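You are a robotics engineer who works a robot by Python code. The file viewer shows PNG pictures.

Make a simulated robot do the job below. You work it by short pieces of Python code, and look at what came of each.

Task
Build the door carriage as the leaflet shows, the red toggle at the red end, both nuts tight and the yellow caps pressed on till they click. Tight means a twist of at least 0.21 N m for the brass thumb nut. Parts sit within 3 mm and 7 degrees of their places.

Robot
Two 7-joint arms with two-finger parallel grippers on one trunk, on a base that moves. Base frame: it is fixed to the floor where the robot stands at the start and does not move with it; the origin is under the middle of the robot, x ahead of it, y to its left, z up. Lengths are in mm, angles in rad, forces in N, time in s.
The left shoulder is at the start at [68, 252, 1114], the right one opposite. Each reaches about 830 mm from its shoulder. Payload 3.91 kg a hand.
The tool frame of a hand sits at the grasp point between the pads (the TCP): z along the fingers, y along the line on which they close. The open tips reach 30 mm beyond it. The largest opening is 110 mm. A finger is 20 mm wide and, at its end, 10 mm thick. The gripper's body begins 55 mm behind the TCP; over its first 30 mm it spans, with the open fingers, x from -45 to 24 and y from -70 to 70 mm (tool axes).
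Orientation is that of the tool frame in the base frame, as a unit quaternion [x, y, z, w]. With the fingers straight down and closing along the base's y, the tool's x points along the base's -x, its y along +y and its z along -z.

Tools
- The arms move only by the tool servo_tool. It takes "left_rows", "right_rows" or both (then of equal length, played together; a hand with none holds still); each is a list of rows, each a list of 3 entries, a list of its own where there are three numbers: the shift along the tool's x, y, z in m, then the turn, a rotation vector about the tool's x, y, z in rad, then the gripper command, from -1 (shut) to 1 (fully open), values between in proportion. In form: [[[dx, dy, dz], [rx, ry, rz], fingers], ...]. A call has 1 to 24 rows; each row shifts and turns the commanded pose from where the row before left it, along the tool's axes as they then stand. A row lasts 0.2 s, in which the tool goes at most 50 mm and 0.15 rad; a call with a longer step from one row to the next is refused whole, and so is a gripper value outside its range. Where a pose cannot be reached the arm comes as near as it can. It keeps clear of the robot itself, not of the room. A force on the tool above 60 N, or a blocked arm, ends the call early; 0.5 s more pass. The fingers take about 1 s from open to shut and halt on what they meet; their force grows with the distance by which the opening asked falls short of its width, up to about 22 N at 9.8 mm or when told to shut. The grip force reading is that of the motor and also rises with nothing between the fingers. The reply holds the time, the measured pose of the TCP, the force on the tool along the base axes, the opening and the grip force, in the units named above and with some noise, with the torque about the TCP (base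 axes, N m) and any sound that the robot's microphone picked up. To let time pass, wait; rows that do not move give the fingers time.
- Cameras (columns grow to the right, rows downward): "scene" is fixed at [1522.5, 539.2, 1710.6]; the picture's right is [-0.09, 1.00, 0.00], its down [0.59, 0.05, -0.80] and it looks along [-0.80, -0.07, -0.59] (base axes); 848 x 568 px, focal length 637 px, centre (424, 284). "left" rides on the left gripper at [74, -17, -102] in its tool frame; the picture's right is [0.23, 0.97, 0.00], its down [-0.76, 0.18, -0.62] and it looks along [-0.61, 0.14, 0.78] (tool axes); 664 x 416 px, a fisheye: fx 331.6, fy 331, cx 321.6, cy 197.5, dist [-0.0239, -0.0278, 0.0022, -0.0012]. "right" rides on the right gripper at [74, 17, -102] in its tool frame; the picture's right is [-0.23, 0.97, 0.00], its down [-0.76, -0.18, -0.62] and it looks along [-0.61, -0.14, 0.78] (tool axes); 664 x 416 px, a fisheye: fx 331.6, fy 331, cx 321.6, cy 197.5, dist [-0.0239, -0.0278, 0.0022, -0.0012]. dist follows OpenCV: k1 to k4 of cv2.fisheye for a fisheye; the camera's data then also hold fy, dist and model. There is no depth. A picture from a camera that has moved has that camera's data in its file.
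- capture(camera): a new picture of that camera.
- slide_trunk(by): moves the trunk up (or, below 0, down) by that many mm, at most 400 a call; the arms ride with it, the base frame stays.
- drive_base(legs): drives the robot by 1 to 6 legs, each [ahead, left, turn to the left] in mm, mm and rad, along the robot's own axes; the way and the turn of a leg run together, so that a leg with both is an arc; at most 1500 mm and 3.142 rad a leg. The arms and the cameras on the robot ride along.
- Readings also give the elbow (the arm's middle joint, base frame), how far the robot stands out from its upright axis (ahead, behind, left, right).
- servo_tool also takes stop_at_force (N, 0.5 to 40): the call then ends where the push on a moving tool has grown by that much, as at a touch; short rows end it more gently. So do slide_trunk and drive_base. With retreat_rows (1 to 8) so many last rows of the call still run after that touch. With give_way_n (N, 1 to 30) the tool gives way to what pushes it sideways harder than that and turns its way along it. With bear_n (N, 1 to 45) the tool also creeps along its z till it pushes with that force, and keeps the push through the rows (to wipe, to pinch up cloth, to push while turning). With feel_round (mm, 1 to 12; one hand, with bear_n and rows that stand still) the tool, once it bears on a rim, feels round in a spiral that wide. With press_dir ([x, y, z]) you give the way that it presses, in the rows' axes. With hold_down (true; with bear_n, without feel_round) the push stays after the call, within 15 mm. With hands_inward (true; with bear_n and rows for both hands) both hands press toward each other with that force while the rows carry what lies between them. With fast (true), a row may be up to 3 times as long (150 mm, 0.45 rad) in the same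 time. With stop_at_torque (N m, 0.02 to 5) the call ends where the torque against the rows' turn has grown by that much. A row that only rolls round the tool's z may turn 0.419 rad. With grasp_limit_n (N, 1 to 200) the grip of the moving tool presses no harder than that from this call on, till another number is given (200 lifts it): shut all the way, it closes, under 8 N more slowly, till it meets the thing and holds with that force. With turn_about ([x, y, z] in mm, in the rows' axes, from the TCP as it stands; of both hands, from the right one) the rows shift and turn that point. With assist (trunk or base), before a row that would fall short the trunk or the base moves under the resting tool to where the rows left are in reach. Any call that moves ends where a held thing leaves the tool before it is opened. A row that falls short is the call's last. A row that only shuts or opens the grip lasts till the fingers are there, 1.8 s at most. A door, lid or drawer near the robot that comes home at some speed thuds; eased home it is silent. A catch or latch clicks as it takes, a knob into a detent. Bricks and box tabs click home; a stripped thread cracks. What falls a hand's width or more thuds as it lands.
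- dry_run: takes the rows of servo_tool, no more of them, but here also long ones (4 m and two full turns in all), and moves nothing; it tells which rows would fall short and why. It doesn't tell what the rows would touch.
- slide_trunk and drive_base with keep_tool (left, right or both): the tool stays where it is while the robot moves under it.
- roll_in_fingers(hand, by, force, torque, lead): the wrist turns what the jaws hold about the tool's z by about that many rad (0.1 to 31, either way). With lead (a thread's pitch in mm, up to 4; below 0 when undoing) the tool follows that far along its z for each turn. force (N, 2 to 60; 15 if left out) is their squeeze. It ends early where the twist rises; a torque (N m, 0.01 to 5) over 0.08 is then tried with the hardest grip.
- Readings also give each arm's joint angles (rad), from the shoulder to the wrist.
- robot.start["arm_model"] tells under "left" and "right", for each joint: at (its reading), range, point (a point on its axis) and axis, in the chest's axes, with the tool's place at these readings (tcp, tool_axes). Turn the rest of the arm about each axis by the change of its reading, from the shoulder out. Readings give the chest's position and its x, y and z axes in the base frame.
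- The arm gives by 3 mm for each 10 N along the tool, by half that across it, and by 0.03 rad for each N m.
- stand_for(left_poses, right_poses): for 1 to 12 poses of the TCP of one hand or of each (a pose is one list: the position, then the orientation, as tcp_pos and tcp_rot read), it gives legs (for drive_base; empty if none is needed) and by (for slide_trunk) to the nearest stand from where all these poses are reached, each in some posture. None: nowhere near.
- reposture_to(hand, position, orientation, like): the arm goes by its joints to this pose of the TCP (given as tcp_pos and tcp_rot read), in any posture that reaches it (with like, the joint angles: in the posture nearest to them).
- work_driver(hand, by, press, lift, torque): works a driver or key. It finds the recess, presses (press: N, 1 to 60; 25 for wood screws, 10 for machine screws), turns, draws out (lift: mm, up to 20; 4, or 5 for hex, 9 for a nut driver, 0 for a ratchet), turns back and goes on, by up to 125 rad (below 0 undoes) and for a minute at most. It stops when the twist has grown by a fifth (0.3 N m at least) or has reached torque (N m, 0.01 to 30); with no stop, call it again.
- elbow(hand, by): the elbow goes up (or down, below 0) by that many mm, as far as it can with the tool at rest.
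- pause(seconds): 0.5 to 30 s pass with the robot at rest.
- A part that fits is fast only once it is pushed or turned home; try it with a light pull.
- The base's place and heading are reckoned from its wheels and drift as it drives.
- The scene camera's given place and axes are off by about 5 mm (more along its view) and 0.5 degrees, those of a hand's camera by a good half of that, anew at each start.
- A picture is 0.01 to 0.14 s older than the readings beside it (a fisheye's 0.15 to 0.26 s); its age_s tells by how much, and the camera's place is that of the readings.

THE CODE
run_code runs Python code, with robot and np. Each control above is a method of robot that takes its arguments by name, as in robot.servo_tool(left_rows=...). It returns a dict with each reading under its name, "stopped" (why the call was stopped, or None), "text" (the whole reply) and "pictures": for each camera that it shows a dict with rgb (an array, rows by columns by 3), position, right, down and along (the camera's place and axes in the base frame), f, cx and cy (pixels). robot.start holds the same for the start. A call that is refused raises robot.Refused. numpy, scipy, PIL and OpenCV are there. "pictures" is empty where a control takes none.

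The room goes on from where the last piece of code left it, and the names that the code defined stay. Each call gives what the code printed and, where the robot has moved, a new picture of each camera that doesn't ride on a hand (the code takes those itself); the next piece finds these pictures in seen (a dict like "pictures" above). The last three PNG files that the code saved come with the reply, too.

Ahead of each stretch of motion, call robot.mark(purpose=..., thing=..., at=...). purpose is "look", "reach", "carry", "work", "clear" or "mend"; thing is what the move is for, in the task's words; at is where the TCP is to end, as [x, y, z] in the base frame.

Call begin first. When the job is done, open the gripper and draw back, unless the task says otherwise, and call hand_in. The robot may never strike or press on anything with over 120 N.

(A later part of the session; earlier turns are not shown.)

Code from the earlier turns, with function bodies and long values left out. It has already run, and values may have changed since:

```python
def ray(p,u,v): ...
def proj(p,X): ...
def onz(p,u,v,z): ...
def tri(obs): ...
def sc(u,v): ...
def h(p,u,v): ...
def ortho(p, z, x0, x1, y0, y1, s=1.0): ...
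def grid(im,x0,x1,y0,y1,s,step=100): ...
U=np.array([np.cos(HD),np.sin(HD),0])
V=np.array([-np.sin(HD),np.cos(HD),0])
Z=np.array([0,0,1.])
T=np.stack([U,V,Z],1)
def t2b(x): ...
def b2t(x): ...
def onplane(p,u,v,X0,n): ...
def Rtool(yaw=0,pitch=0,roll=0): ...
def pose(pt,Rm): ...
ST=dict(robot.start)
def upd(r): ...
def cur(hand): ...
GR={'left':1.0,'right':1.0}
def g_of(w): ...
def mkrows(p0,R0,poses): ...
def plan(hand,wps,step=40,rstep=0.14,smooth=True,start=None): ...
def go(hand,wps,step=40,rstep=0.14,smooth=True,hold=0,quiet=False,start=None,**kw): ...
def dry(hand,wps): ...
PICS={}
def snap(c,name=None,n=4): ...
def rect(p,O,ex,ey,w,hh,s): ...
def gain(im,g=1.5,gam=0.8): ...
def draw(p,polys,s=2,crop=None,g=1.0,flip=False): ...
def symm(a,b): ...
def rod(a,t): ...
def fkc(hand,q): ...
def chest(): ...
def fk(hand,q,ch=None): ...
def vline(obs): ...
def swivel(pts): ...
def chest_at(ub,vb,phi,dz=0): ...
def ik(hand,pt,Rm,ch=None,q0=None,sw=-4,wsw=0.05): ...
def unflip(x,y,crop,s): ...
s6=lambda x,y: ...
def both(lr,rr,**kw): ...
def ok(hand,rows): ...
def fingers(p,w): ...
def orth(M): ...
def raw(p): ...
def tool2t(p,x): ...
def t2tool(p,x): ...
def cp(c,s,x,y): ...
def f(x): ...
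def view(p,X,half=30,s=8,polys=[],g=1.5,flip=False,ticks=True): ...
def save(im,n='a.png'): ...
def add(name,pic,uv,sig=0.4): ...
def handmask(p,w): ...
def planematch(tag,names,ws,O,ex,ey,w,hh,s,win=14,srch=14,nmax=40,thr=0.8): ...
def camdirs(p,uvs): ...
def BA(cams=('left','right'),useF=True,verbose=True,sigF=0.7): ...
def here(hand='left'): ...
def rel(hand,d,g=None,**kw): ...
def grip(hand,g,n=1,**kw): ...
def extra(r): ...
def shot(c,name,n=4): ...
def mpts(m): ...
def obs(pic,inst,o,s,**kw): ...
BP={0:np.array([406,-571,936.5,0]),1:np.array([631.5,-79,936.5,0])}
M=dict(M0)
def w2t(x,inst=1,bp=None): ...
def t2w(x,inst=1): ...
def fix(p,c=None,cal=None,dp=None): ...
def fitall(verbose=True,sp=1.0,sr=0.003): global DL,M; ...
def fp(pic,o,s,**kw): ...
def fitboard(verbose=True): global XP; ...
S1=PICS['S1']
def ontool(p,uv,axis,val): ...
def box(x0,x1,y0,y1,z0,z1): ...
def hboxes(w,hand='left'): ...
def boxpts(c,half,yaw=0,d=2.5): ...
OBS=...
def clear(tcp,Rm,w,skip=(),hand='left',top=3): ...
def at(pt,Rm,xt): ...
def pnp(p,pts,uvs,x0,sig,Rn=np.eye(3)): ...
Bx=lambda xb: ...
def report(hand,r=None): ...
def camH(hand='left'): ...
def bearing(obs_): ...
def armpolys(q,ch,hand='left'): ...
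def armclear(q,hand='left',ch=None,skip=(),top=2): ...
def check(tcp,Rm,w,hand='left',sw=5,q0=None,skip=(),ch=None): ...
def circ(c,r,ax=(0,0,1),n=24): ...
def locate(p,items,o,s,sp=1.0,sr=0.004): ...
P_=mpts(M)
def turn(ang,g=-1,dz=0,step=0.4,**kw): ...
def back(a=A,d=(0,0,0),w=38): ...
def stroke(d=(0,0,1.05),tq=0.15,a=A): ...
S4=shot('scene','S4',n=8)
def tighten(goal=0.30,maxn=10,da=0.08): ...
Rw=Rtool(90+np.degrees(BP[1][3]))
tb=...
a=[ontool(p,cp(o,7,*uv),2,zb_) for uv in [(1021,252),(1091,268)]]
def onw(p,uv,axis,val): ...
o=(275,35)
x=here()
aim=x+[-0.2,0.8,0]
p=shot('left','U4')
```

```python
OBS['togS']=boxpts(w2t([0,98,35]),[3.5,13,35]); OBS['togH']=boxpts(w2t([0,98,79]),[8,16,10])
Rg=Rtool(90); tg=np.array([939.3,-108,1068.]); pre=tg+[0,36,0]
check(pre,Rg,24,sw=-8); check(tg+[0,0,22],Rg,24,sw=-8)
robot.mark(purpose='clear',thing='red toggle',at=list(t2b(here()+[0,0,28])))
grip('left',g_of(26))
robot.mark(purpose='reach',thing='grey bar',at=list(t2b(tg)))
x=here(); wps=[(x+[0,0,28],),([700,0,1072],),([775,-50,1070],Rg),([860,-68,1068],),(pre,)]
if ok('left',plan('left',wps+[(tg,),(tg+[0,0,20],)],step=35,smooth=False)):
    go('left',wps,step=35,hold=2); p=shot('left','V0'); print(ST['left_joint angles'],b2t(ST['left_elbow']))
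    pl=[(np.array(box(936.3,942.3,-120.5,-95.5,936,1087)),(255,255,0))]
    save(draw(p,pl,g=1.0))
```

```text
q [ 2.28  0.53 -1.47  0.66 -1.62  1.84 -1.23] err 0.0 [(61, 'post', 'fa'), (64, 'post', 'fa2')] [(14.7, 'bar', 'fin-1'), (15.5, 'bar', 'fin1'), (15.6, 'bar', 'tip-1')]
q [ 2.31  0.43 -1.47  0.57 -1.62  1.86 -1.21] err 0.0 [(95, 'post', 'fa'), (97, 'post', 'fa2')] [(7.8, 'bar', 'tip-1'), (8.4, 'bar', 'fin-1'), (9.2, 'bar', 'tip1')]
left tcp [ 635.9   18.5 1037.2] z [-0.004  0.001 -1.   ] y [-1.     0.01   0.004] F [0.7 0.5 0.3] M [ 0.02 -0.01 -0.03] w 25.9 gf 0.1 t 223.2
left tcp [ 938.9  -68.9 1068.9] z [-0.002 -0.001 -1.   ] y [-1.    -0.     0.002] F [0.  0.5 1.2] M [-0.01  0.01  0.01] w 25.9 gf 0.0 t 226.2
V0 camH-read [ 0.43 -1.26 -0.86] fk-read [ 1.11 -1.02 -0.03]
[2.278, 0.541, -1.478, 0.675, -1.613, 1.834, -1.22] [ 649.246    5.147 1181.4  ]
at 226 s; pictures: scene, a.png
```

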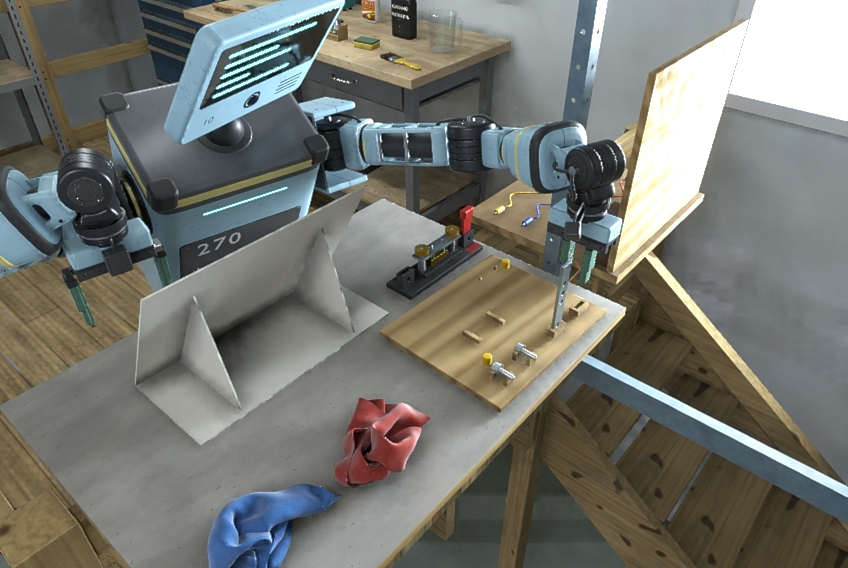

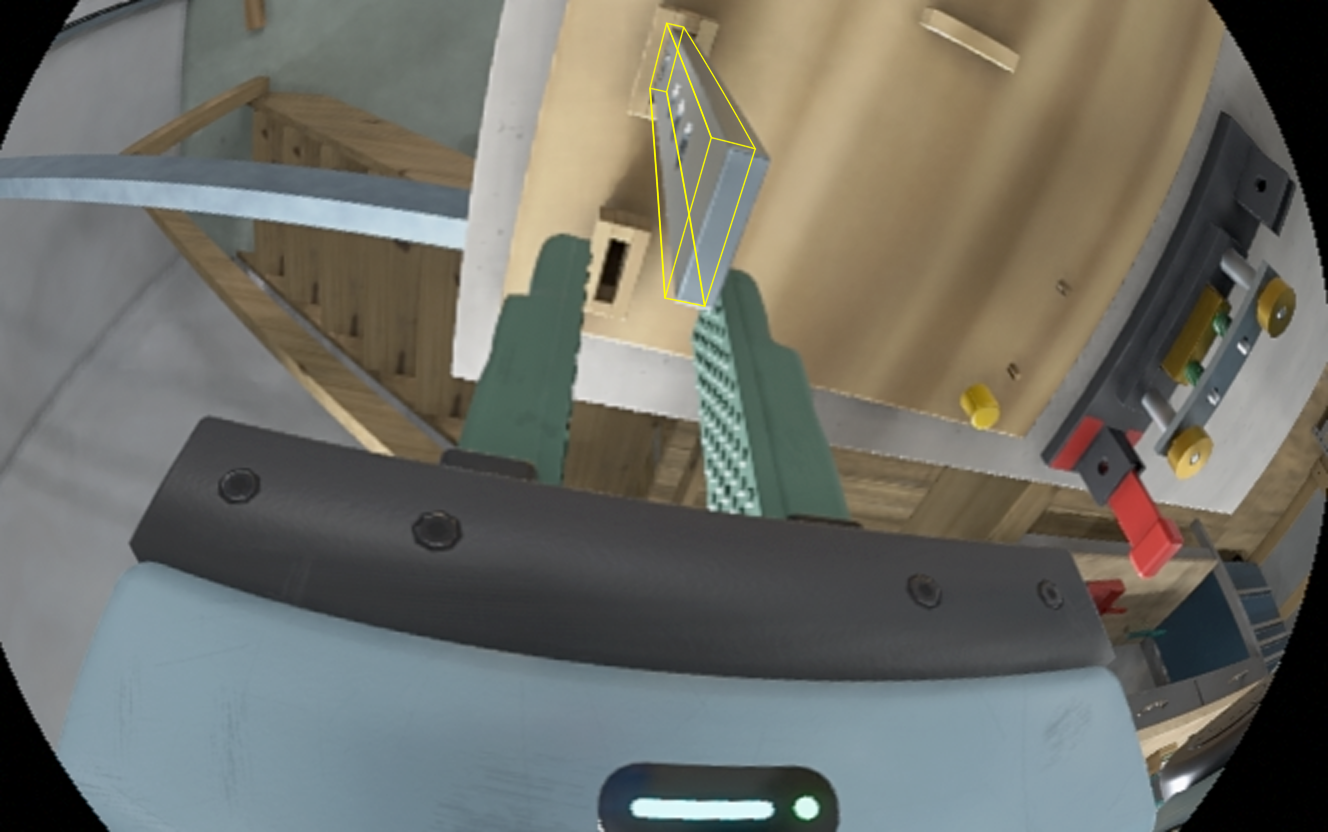

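```python
c0=b2t(onz(*h(PICS['N8'],118,110),928)); c1_=b2t(onz(*h(PICS['N6'],430,409),929)); tl=b2t(onplane(S1,367,186,t2b([0,c0[1],0]),V)); print(c0,c1_,tl)
OBS['leaflet']=np.array([c0+(tl-c0)*s+[0,-v,0] for s in np.linspace(0,1,32) for v in np.arange(0,420,10.)])
go('left',[([938.8,-107.6,1068],)],step=15,hold=1)
grip('left',-1)
p=shot('left','V1'); zb_=tool2t(p,[0,0,0])[2]-936.5; print(zb_)
del OBS['bar']
tgw=w2t([0,-M['cb'],M['cH']+4+zb_])
for pt in ([780,-150,1115],tgw,tgw-[0,0,38]): check(pt,Rw,6,sw=-8)
```

```text
[ 471.821 -254.872  928.   ] [ 659.366 -257.43   929.   ] [ 619.596 -254.872 1185.745]
left tcp [ 938.6 -108.9 1069.5] z [-0.002 -0.001 -1.   ] y [-1.    -0.     0.002] F [-0.2  0.2  0. ] M [ 0.02 -0.01 -0.01] w 25.9 gf 0.2 t 227.3
left tcp [ 939.7 -110.1 1069. ] z [-0.004 -0.001 -1.   ] y [-1.    -0.     0.004] F [-2.   0.4 -0.2] M [ 0.01  0.13 -0.02] w 6.0 gf 22.3 t 228.1
V1 camH-read [-0.58  0.33 -1.56] fk-read [-0.28  1.39  0.22]
131.7175489516726
q [ 2.35  0.8  -1.4   1.59 -1.36  1.93 -0.52] err 0.0 [(83, 'post', 'fa'), (83, 'post', 'fa2')] [(130.7, 'leaflet', 'rail'), (132.1, 'leaflet', 'blue'), (147.4, 'leaflet', 'wrist')]
q [ 2.33  0.87 -1.26  2.12 -1.14  1.9  -0.02] err 0.0 [(79, 'leaflet', 'wr'), (114, 'togH', 'el')] [(14.3, 'leaflet', 'cam'), (32.4, 'leaflet', 'brk'), (48.7, 'leaflet', 'blue')]
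q [ 2.24  0.9  -1.27  2.19 -1.22  1.86 -0.01] err 0.0 [(50, 'leaflet', 'wr'), (97, 'togH', 'el')] [(9.2, 'leaflet', 'cam'), (9.4, 'leaflet', 'brk'), (39.7, 'leaflet', 'wrist')]
at 228 s; pictures: scene
```

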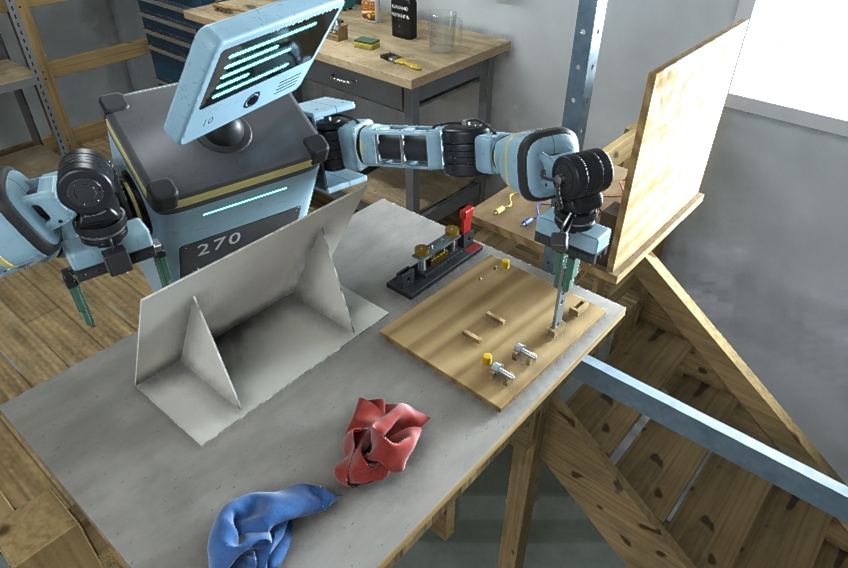

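```python
q=PICS['lf1']; X_=np.array([628,-235,1215.])+np.array([0,-1,0])*1301/3+np.array([-.5,0,-.866])*86/3
a_,e_=tri([(q,*proj(q,t2b(X_))),(S1,*s6(484,178)[1:])]); print(b2t(a_),e_)
S5=shot('scene','S5',n=8); p=PICS['V1']
HBx=hboxes(6); pl=[(tool2t(p,box(*HBx[k])),(255,0,0)) for k in ['cam','brk']]
pl2=[(tool2t(PICS['N11'],box(*HBx[k])),(255,0,0)) for k in ['cam','brk']]
save(np.hstack([view(S5,tool2t(p,[50,-10,-110]),35,10,pl,g=1.2),view(S4,tool2t(PICS['N11'],[50,-10,-110]),35,10,pl2,g=1.2)]))
```

```text
[ 614.658 -672.583 1190.121] [3.2, 3.2]
crop origin (528, 198) s 10
crop origin (359, 159) s 10
at 228 s; pictures: a.png
```

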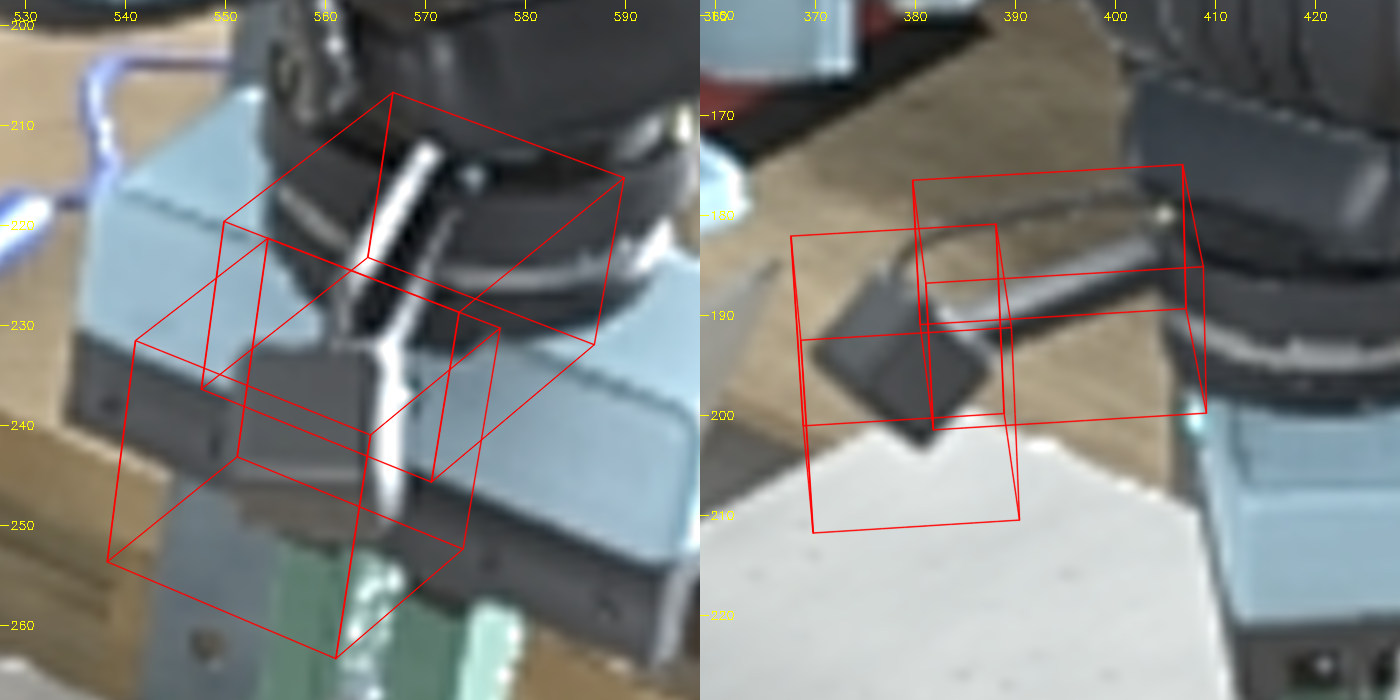

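```python
robot.mark(purpose='carry',thing='grey bar',at=list(t2b(tgw-[0,0,38])))
x=here(); wps=[(x+[0,0,19],),(x+[-25,-3,30],),([780,-160,1112],Rw),(tgw+[25,0,6],),(tgw,)]
if ok('left',plan('left',wps,step=30,smooth=False)):
    go('left',wps[:1],step=10); go('left',wps[1:],step=30,hold=2); p=shot('left','V2')
    def tb(p): return [(tool2t(p,box(-13,13,-3,3,40,zb_)),(255,255,0))]
    save(np.hstack([draw(p,pl,s=8,crop=(280,30,370,130),g=1.6) for pl in ([],tb(p)+[([w2t(v)],(0,255,255)) for v in P_.values()])]))
```

```text
left tcp [ 939.8 -110.3 1086.5] z [ 0.003 -0.003 -1.   ] y [-1.    -0.    -0.003] F [ 0.1 -0.1 -2.1] M [-0.02 -0.   -0.01] w 6.0 gf 21.9 t 229.0
left tcp [ 634.5 -180.1 1106.3] z [-0.006  0.005 -1.   ] y [-1.     0.01   0.006] F [ 0.4 -0.7 -1. ] M [0.01 0.01 0.02] w 6.0 gf 22.3 t 231.7
V2 camH-read [-1.16  0.2  -0.8 ] fk-read [-1.94 -0.27  0.75]
at 232 s; pictures: scene, a.png
```

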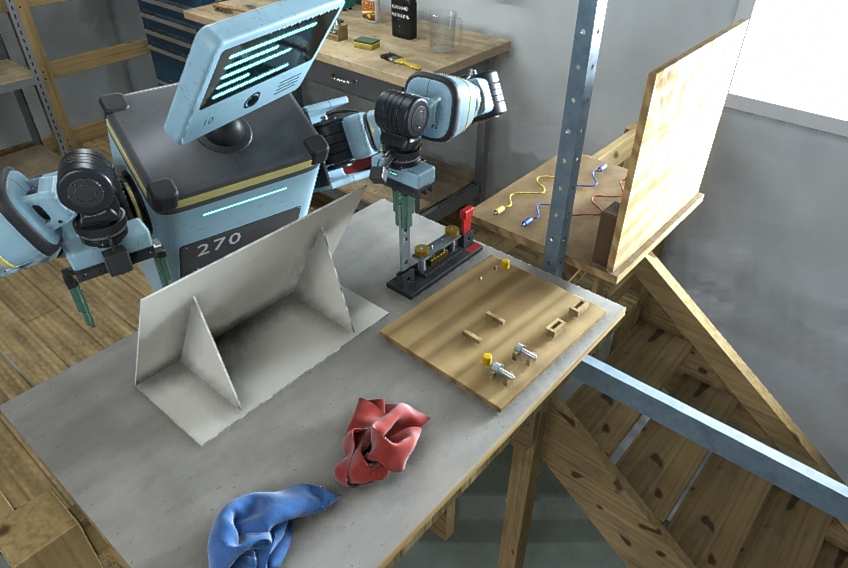

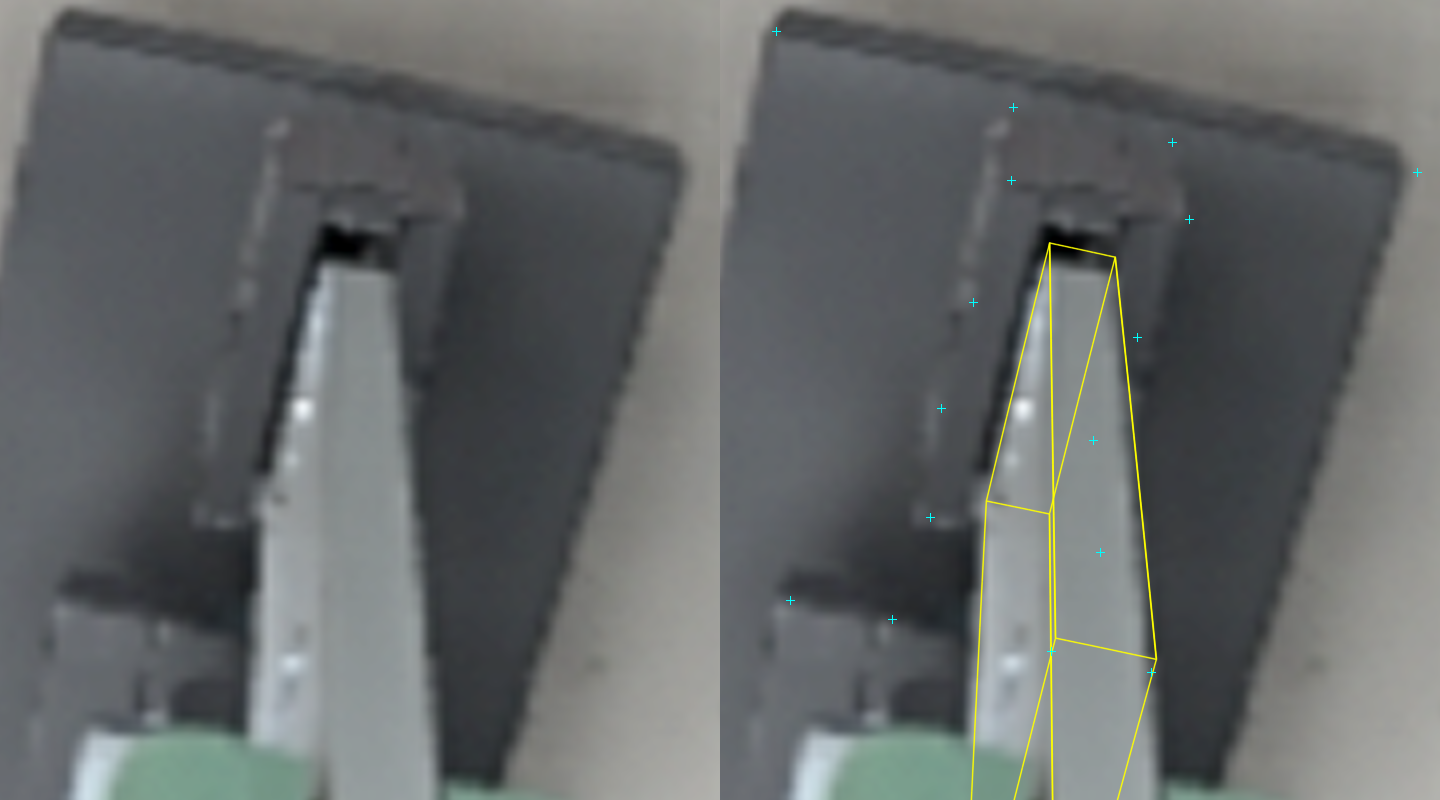

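```python
p=PICS['V2']; o=(280,30)
locate(p,[(P_[k],uv) for k,uv in dict(plrG=(45,33),plfG=(688,172),ctorG=(277,178),ctofG=(460,220),ctirG=(196,521),railrG=(56,602),grrG=(160,622)).items()],o,8)
a=[ontool(p,cp(o,8,*uv),2,zb_) for uv in [(325,259),(390,272)]]; aw=np.array([t2w(tool2t(p,k)) for k in a]); print(a,aw)
se=np.array([onw(p,cp(o,8,*uv),2,27.5) for uv in [(323,221),(398,238)]]); print('slot end',se,'far',onw(p,cp(o,8,262,474),2,27.5))
e=np.array([0,se[:,1].mean()+1.1,0])-aw.mean(0); print(e)
x=here(); aim=x+[e[0],e[1],0]; h0=aw[:,2].mean()
r=go('left',[(aim+[0,0,-2.5],),(aim+[0,0,-13],),(aim+[0,0,-h0-4],)],step=2.5,smooth=False,stop_at_force=3.5)
print('bottom height',h0+here()[2]-x[2],camH())
p=shot('left','V3'); save(np.hstack([draw(p,pl,s=8,crop=(280,30,370,130),g=1.6) for pl in ([],tb(p)+[([w2t(v)],(0,255,255)) for v in P_.values()])]))
```

```text
dp [-0.9 -0.1 -0.6 -0.8  1.7  0.8] res [-0.1 -0.1 -0.2  0.1  0.2  0.4 -0.3  0.   0.2 -0.3  0.3 -0.   0.  -0.1]
[array([ 11.373,  -2.999, 131.718]), array([ 11.471,   2.931, 131.718])] [[   2.632 -109.056   35.269]
 [  -3.298 -109.169   35.295]]
slot end [[   3.141 -110.613   27.5  ]
 [  -3.941 -110.552   27.5  ]] far [  2.994 -84.368  27.5  ]
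[  0.333  -0.37  -35.282]
  >> stopped in row 9 (left hand): the force on the tool changed by as much as was asked; the commanded pose now lies on the row's line, as far along as the tool got
left tcp [ 632.7 -180.7 1097.3] z [-0.004  0.007 -1.   ] y [-1.     0.01   0.004] F [-0.2 -0.2 -0.2] M [ 0.01 -0.01  0.01] w 6.0 gf 21.9 t 233.9
bottom height 26.28235826377886 [ 633.016 -179.409 1095.75 ]
V3 camH-read [ 0.36  1.32 -1.55] fk-read [ 0.21  0.55 -1.22]
at 234 s; pictures: scene, a.png
```

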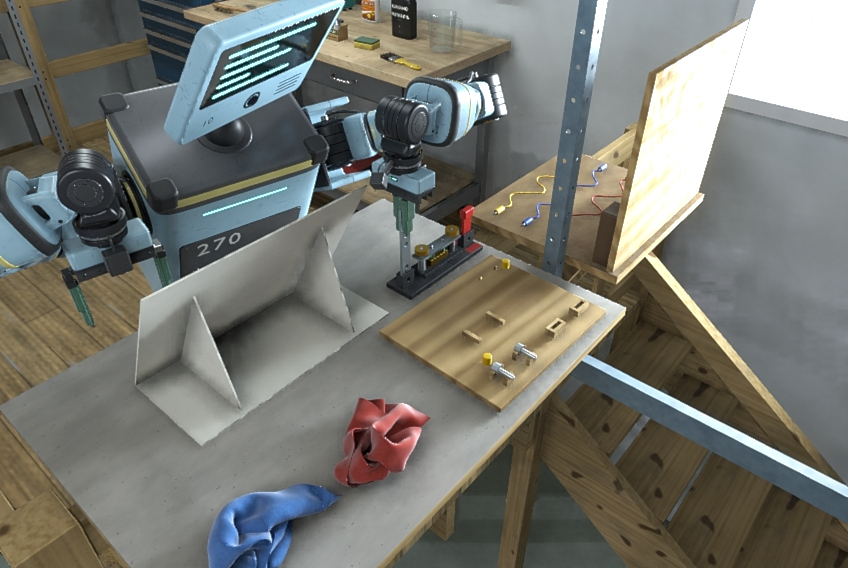

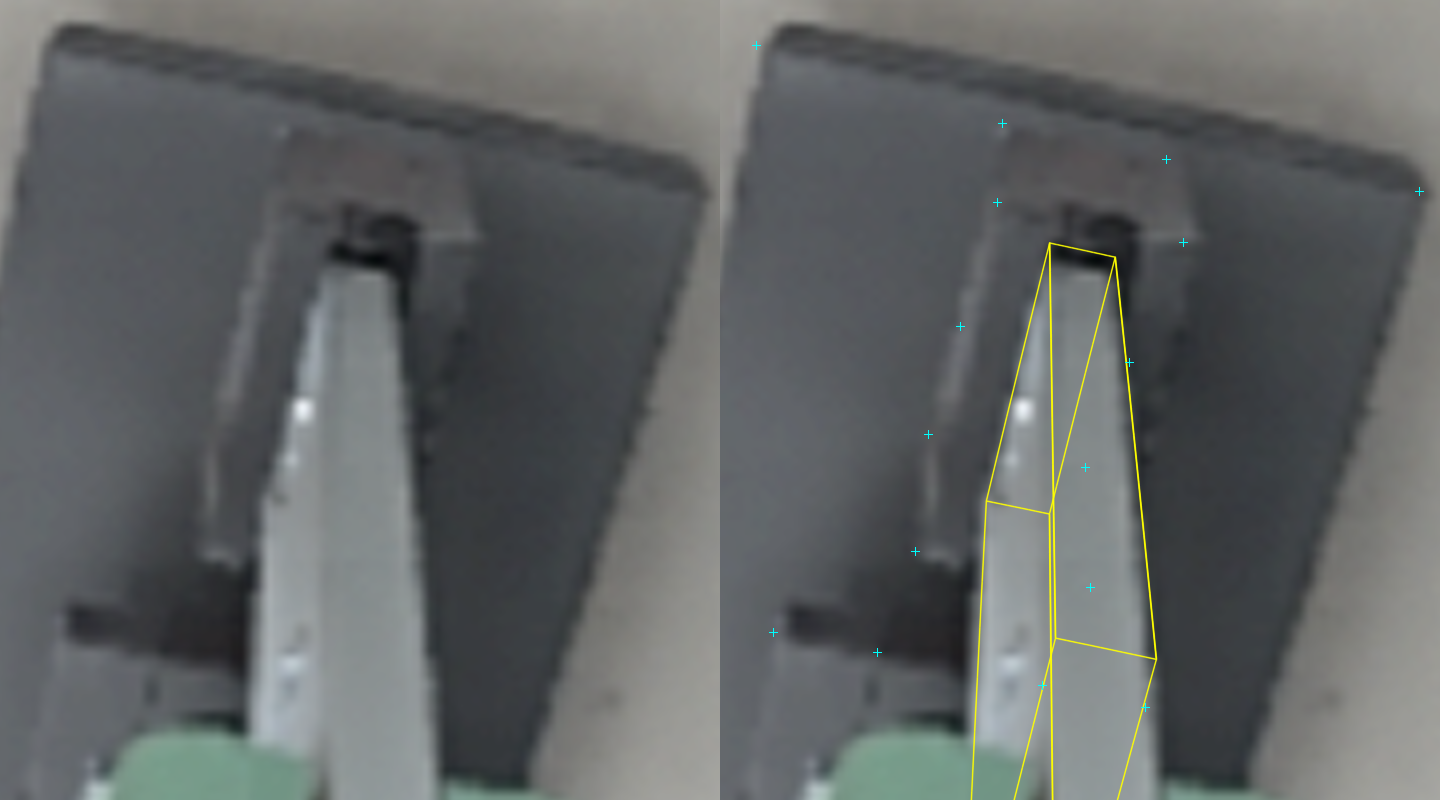

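```python
import inspect
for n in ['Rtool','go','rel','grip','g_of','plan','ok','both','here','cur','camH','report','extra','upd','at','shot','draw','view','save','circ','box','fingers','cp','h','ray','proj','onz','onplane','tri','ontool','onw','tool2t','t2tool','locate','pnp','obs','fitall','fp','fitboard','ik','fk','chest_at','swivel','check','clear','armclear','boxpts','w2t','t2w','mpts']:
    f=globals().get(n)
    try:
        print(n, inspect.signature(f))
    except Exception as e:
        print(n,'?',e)
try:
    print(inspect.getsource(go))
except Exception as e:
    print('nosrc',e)
print(M)
print({k:np.round(v,1) for k,v in P_.items()})
print(BP)
print(list(OBS.keys()) if hasattr(OBS,'keys') else OBS)
print(list(PICS.keys()))
print(here())
```

```text
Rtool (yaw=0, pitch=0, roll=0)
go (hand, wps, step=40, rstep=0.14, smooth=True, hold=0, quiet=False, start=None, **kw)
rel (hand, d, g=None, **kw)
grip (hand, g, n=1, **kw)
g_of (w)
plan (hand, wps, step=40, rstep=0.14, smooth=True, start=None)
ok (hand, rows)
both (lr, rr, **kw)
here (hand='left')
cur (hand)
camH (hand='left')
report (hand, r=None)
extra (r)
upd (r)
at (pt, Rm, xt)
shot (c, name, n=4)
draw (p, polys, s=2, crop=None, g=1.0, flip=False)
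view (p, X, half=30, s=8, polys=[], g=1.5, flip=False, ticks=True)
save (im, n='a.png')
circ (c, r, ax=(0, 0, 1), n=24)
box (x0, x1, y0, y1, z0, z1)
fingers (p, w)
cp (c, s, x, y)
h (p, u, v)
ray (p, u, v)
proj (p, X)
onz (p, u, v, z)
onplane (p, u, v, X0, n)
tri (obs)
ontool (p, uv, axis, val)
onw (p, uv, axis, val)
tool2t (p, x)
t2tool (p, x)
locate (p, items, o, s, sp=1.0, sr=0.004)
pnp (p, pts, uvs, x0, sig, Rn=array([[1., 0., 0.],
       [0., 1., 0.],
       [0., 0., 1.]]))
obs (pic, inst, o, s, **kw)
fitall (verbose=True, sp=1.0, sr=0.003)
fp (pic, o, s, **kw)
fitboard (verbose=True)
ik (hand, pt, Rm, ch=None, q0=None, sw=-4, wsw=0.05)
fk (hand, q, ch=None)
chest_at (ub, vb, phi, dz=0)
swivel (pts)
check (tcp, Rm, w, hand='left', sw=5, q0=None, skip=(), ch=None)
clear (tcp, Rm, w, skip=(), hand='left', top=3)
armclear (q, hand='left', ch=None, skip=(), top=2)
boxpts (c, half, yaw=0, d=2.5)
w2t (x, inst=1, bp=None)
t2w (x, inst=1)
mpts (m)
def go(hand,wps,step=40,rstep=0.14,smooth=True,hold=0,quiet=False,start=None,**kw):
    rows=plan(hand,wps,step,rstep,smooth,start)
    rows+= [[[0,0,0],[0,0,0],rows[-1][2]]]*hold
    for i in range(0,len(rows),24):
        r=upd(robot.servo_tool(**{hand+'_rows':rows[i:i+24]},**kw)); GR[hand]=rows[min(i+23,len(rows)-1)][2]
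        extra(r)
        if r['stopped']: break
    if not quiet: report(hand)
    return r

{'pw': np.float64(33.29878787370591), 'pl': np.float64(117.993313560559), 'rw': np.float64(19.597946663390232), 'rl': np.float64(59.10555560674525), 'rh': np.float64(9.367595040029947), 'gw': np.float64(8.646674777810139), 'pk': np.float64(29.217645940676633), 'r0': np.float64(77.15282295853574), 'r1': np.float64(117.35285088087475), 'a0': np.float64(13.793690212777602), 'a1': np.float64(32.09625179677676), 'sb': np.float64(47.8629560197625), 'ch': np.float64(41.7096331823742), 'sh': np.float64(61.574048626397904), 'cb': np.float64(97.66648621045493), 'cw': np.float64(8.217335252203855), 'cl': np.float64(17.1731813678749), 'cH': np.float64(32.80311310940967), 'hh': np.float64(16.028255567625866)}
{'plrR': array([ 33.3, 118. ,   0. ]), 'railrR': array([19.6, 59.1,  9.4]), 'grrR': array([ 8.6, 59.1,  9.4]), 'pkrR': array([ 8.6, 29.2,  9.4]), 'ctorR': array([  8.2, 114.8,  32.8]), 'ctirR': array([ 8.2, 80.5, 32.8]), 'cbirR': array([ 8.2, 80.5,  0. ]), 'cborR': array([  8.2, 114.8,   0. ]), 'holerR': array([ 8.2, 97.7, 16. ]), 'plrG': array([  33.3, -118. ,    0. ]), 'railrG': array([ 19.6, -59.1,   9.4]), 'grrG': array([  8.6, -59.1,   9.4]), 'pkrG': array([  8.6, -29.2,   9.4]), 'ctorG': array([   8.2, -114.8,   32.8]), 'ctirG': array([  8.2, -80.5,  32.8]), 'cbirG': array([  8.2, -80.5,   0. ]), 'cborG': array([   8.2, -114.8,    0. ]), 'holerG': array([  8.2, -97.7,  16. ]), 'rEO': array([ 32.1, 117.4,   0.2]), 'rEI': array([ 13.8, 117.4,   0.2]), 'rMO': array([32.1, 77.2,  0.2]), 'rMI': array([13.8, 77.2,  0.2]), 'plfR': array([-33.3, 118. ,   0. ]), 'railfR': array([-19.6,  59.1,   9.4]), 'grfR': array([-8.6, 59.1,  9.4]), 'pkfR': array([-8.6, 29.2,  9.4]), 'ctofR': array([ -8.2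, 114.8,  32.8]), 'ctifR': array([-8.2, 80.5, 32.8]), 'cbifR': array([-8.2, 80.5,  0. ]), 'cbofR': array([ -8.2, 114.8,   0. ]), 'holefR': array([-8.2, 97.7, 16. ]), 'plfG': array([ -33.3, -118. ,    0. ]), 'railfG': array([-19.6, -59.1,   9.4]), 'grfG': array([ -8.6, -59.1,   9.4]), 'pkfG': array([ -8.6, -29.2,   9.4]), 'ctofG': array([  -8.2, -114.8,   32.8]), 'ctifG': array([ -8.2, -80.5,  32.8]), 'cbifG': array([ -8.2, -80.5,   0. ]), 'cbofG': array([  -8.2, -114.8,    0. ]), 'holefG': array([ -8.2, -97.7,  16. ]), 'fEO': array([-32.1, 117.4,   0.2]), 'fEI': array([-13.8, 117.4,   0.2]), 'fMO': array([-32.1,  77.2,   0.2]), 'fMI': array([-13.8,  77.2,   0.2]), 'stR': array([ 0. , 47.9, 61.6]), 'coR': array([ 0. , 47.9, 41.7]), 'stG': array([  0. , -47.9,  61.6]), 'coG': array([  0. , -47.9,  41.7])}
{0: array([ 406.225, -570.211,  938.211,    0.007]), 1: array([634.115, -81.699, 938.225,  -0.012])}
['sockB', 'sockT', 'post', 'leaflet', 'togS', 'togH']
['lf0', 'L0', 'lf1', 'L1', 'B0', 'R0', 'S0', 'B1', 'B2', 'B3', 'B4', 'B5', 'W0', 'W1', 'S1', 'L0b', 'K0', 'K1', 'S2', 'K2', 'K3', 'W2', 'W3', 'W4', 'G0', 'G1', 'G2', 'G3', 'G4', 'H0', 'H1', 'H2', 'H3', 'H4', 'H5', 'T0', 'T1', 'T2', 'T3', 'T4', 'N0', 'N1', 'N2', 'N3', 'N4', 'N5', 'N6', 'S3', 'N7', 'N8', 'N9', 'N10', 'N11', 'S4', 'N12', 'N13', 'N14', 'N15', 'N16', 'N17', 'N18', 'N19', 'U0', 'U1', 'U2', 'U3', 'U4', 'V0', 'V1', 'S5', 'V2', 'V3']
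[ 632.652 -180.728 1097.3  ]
at 234 s; pictures: none, as the robot has not moved
```

```python
p=PICS['V3']
save(draw(p,[],2,g=1.4),'a.png')
```

```text
at 234 s; pictures: a.png
```

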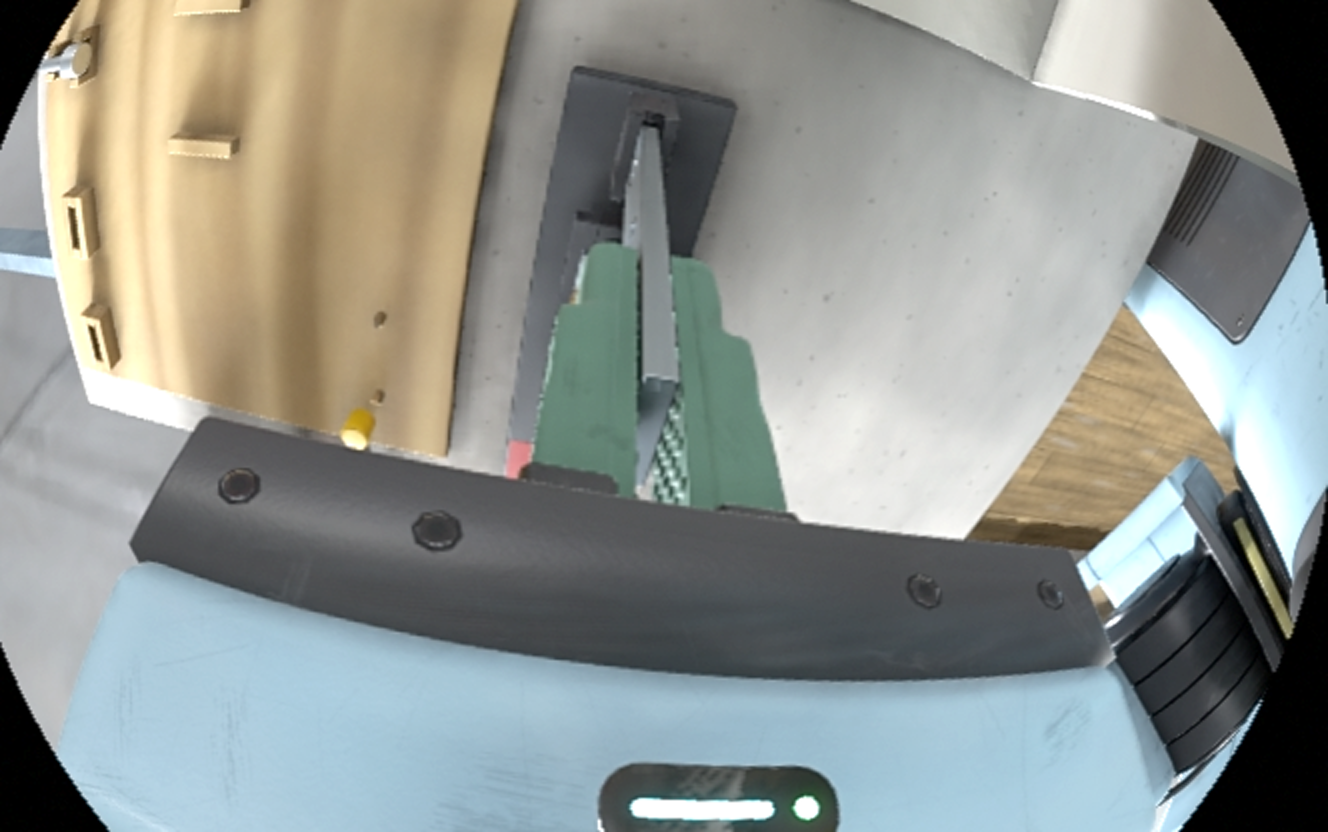

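```python
p=PICS['V3']
save(view(p,w2t([0,-105,30]),40,10,g=2.2),'a.png')
report('left'); print(GR)
```

```text
crop origin (283, 29) s 10
left tcp [ 632.7 -180.7 1097.3] z [-0.004  0.007 -1.   ] y [-1.     0.01   0.004] F [-0.2 -0.2 -0.2] M [ 0.01 -0.01  0.01] w 6.0 gf 21.9 t 233.9
{'left': -1.0, 'right': 1.0}
at 234 s; pictures: a.png
```

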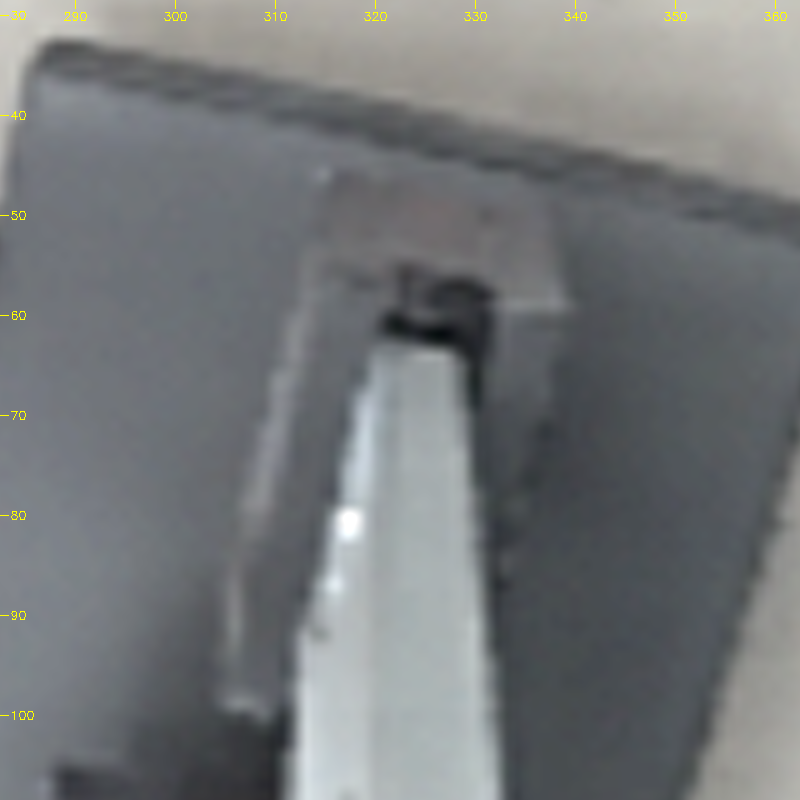

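```python
p0=here()
tgt=p0+np.array([-0.2,-0.9,-30.5])
robot.mark(purpose='carry',thing='grey bar',at=list(t2b(tgt)))
r=go('left',[(p0+np.array([-0.2,-0.9,0.0]),None,None),(tgt,None,None)],step=4,smooth=False,stop_at_force=3.5)
print(r['stopped'])
print('bottom h',here()[2]-zb_-BP[1][2])
p=shot('left','V4')
save(view(p,w2t([0,-105,30]),50,8,g=2.2),'a.png')
```

```text
>> stopped in row 9 (left hand): the force on the tool changed by as much as was asked; the commanded pose now lies on the row's line, as far along as the tool got
left tcp [ 633.3 -181.3 1068.3] z [-0.004  0.005 -1.   ] y [-1.     0.01   0.004] F [0.5 0.6 0.8] M [-0.01  0.01  0.02] w 6.0 gf 22.2 t 236.4
stopped in row 9 (left hand): the force on the tool changed by as much as was asked; the commanded pose now lies on the row's line, as far along as the tool got
bottom h -1.6421876706841658
V4 camH-read [-0.    1.97 -0.93] fk-read [-0.33  0.76 -0.1 ]
crop origin (274, 32) s 8
at 236 s; pictures: scene, a.png
```

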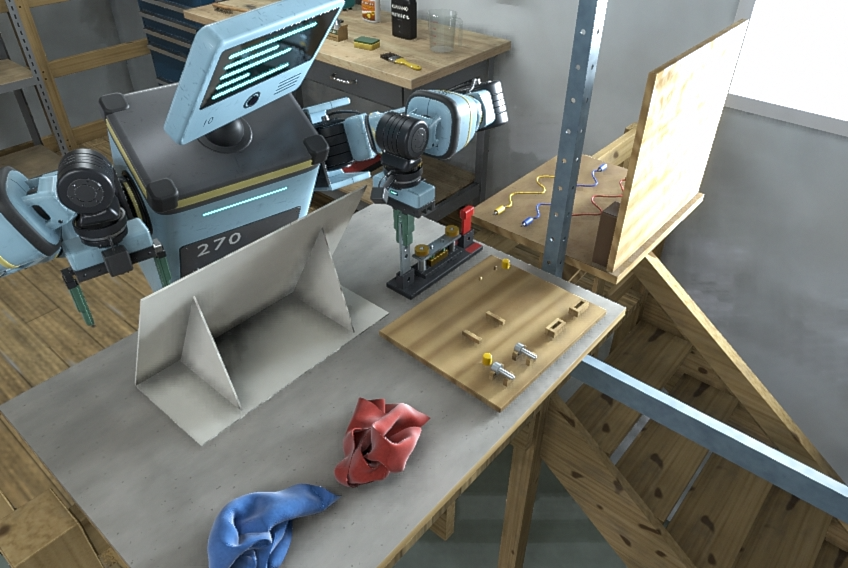

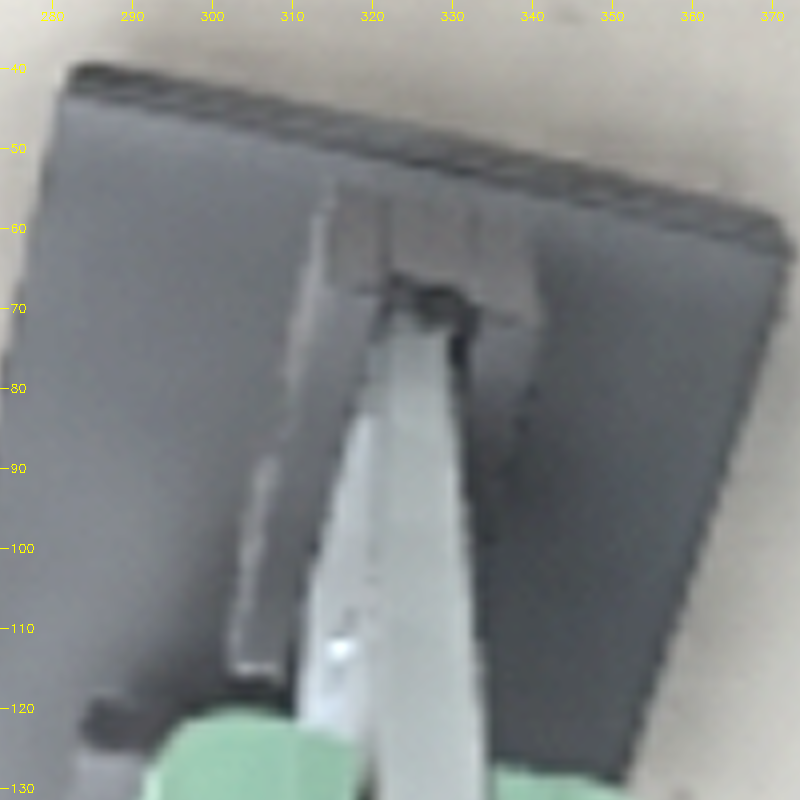

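```python
S6=shot('scene','S6',8)
X=np.array([925,-205,960.])
res=[]
for n,p in PICS.items():
    try:
        if 'cam' not in p: continue
        uv=proj(p,t2b(X)); d=t2b(X)-p['position']
        H_,W_=p['rgb'].shape[:2]
        if d@p['along']>0 and 20<uv[0]<W_-20 and 5<uv[1]<H_-5: res.append((n,uv.round(0),round(np.linalg.norm(d)),b2t(p['position']).round(0)))
    except Exception as e: pass
for r_ in res: print(r_)
save(view(S6,[915,-240,955],(45,30),12,g=1.0),'a.png')
save(view(S6,w2t([0,0,40]),(60,50),9,g=1.6),'b.png')
```

```text
('lf0', array([448., 157.]), 771, array([ 242., -453., 1216.]))
('L0', array([521., 283.]), 633, array([ 362., -189., 1250.]))
('lf1', array([435., 157.]), 883, array([ 132., -452., 1260.]))
('L1', array([452., 344.]), 641, array([ 349., -266., 1235.]))
('S0', array([522., 345.]), 1120, array([1324., -937., 1708.]))
('S1', array([522., 345.]), 1120, array([1324., -937., 1708.]))
('L0b', array([524., 283.]), 630, array([ 365., -190., 1250.]))
('K0', array([192., 188.]), 267, array([ 779.,  -55., 1126.]))
('K1', array([191., 188.]), 268, array([ 780.,  -53., 1127.]))
('S2', array([522., 345.]), 1120, array([1324., -937., 1708.]))
('K2', array([70., 30.]), 230, array([ 786., -136., 1129.]))
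('H0', array([519., 214.]), 230, array([ 906.,  -49., 1128.]))
('H1', array([539., 253.]), 211, array([ 928.,  -49., 1102.]))
('H2', array([541., 261.]), 207, array([ 933.,  -50., 1098.]))
('H3', array([545., 261.]), 206, array([ 933.,  -50., 1095.]))
('H4', array([30., 17.]), 361, array([ 651.,  -75., 1156.]))
('N0', array([95., 89.]), 179, array([ 825., -267., 1094.]))
('N1', array([74., 70.]), 155, array([ 837., -265., 1073.]))
('N2', array([71., 63.]), 154, array([ 836., -263., 1072.]))
('N5', array([415., 338.]), 409, array([ 574.,  -86., 1132.]))
('N6', array([415., 339.]), 408, array([ 574.,  -87., 1132.]))
('S3', array([522., 345.]), 1120, array([1324., -937., 1708.]))
('N7', array([415., 343.]), 405, array([ 574.,  -87., 1125.]))
('N8', array([415., 347.]), 406, array([ 573.,  -85., 1122.]))
('N9', array([415., 346.]), 408, array([ 572.,  -85., 1124.]))
('N10', array([ 31., 220.]), 367, array([ 596., -194., 1123.]))
('N11', array([ 30., 219.]), 367, array([ 596., -194., 1123.]))
('S4', array([522., 345.]), 1120, array([1324., -937., 1708.]))
('N12', array([ 55., 249.]), 375, array([ 588., -187., 1122.]))
('N13', array([79., 37.]), 195, array([ 802., -240., 1107.]))
('N14', array([143., 234.]), 223, array([ 844., -364., 1095.]))
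('N15', array([129., 253.]), 211, array([ 844., -362., 1075.]))
('N18', array([259., 364.]), 441, array([ 564.,  -13., 1124.]))
('S5', array([522., 345.]), 1120, array([1324., -937., 1708.]))
('V2', array([36., 32.]), 372, array([ 650., -253., 1207.]))
('V3', array([31., 34.]), 367, array([ 650., -253., 1198.]))
('S6', array([522., 345.]), 1120, array([1324., -937., 1708.]))
crop origin (460, 326) s 12
crop origin (376, 197) s 9
at 236 s; pictures: a.png, b.png
```

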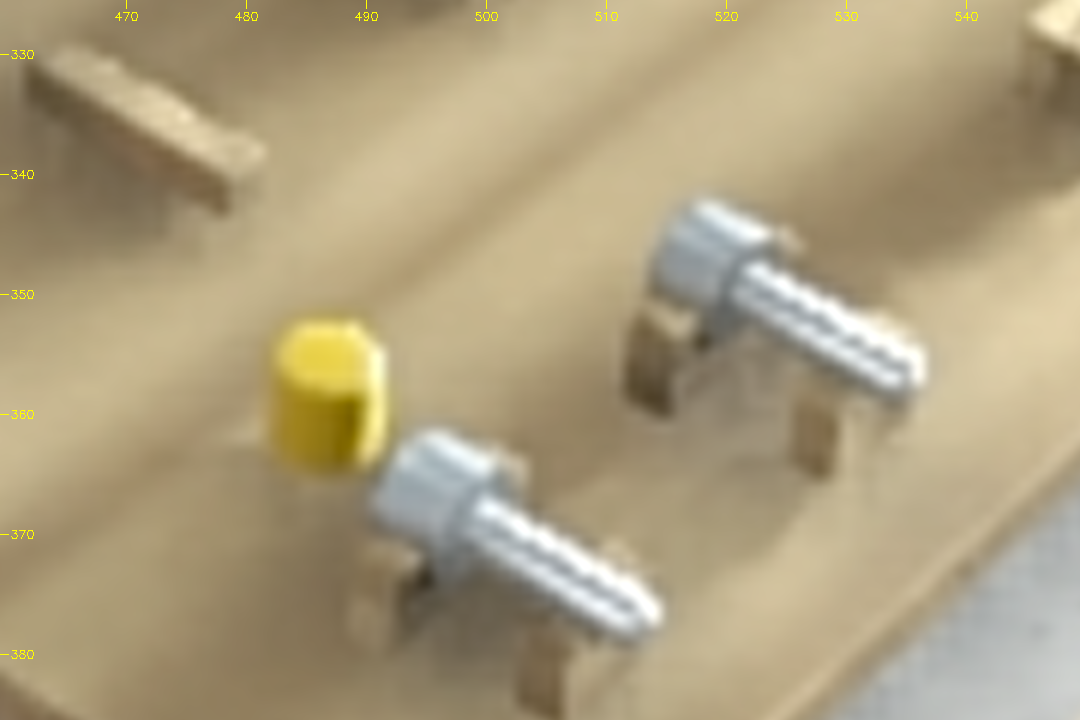

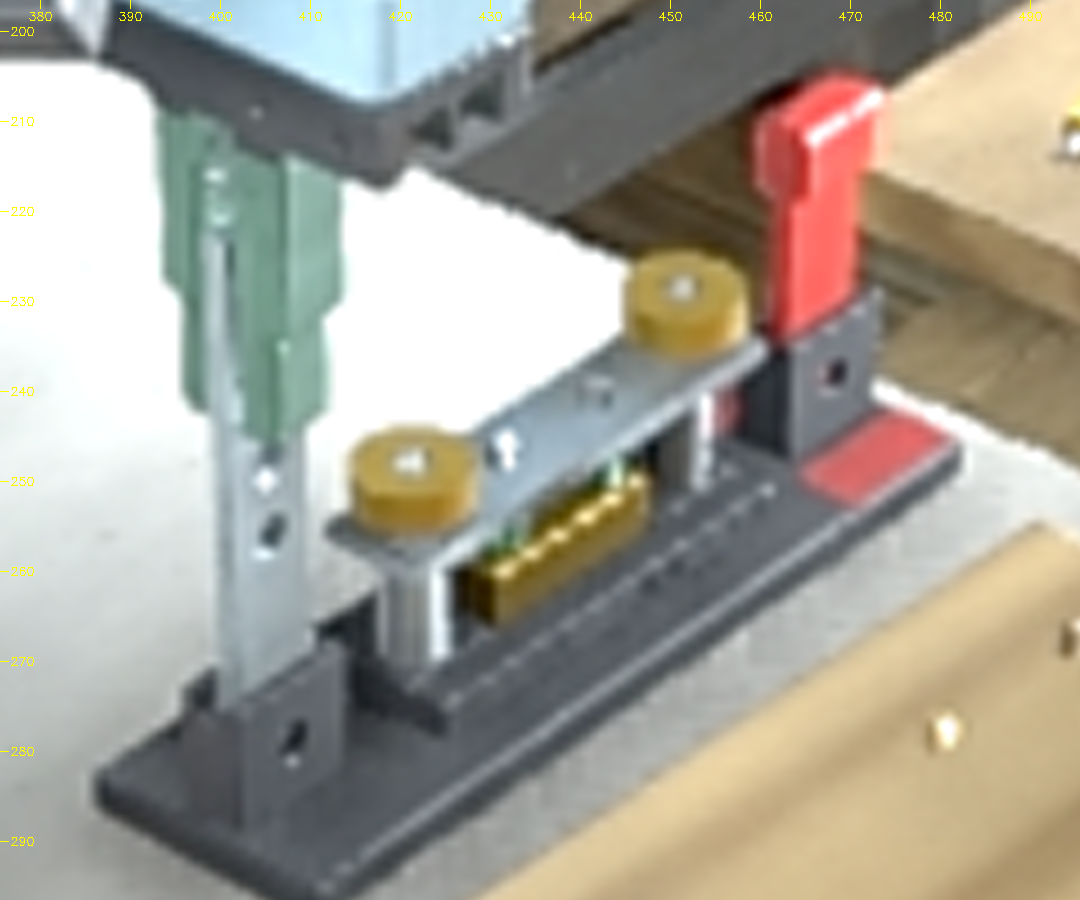

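```python
ims=[]
for n in ['H0','N1','N15']:
    im=view(PICS[n],[928,-238,958],(70,70),7,g=1.0); save(im,n+'.png')
```

```text
crop origin (477, 147) s 7
crop origin (14, 0) s 7
crop origin (47, 140) s 7
at 236 s; pictures: H0.png, N1.png, N15.png
```

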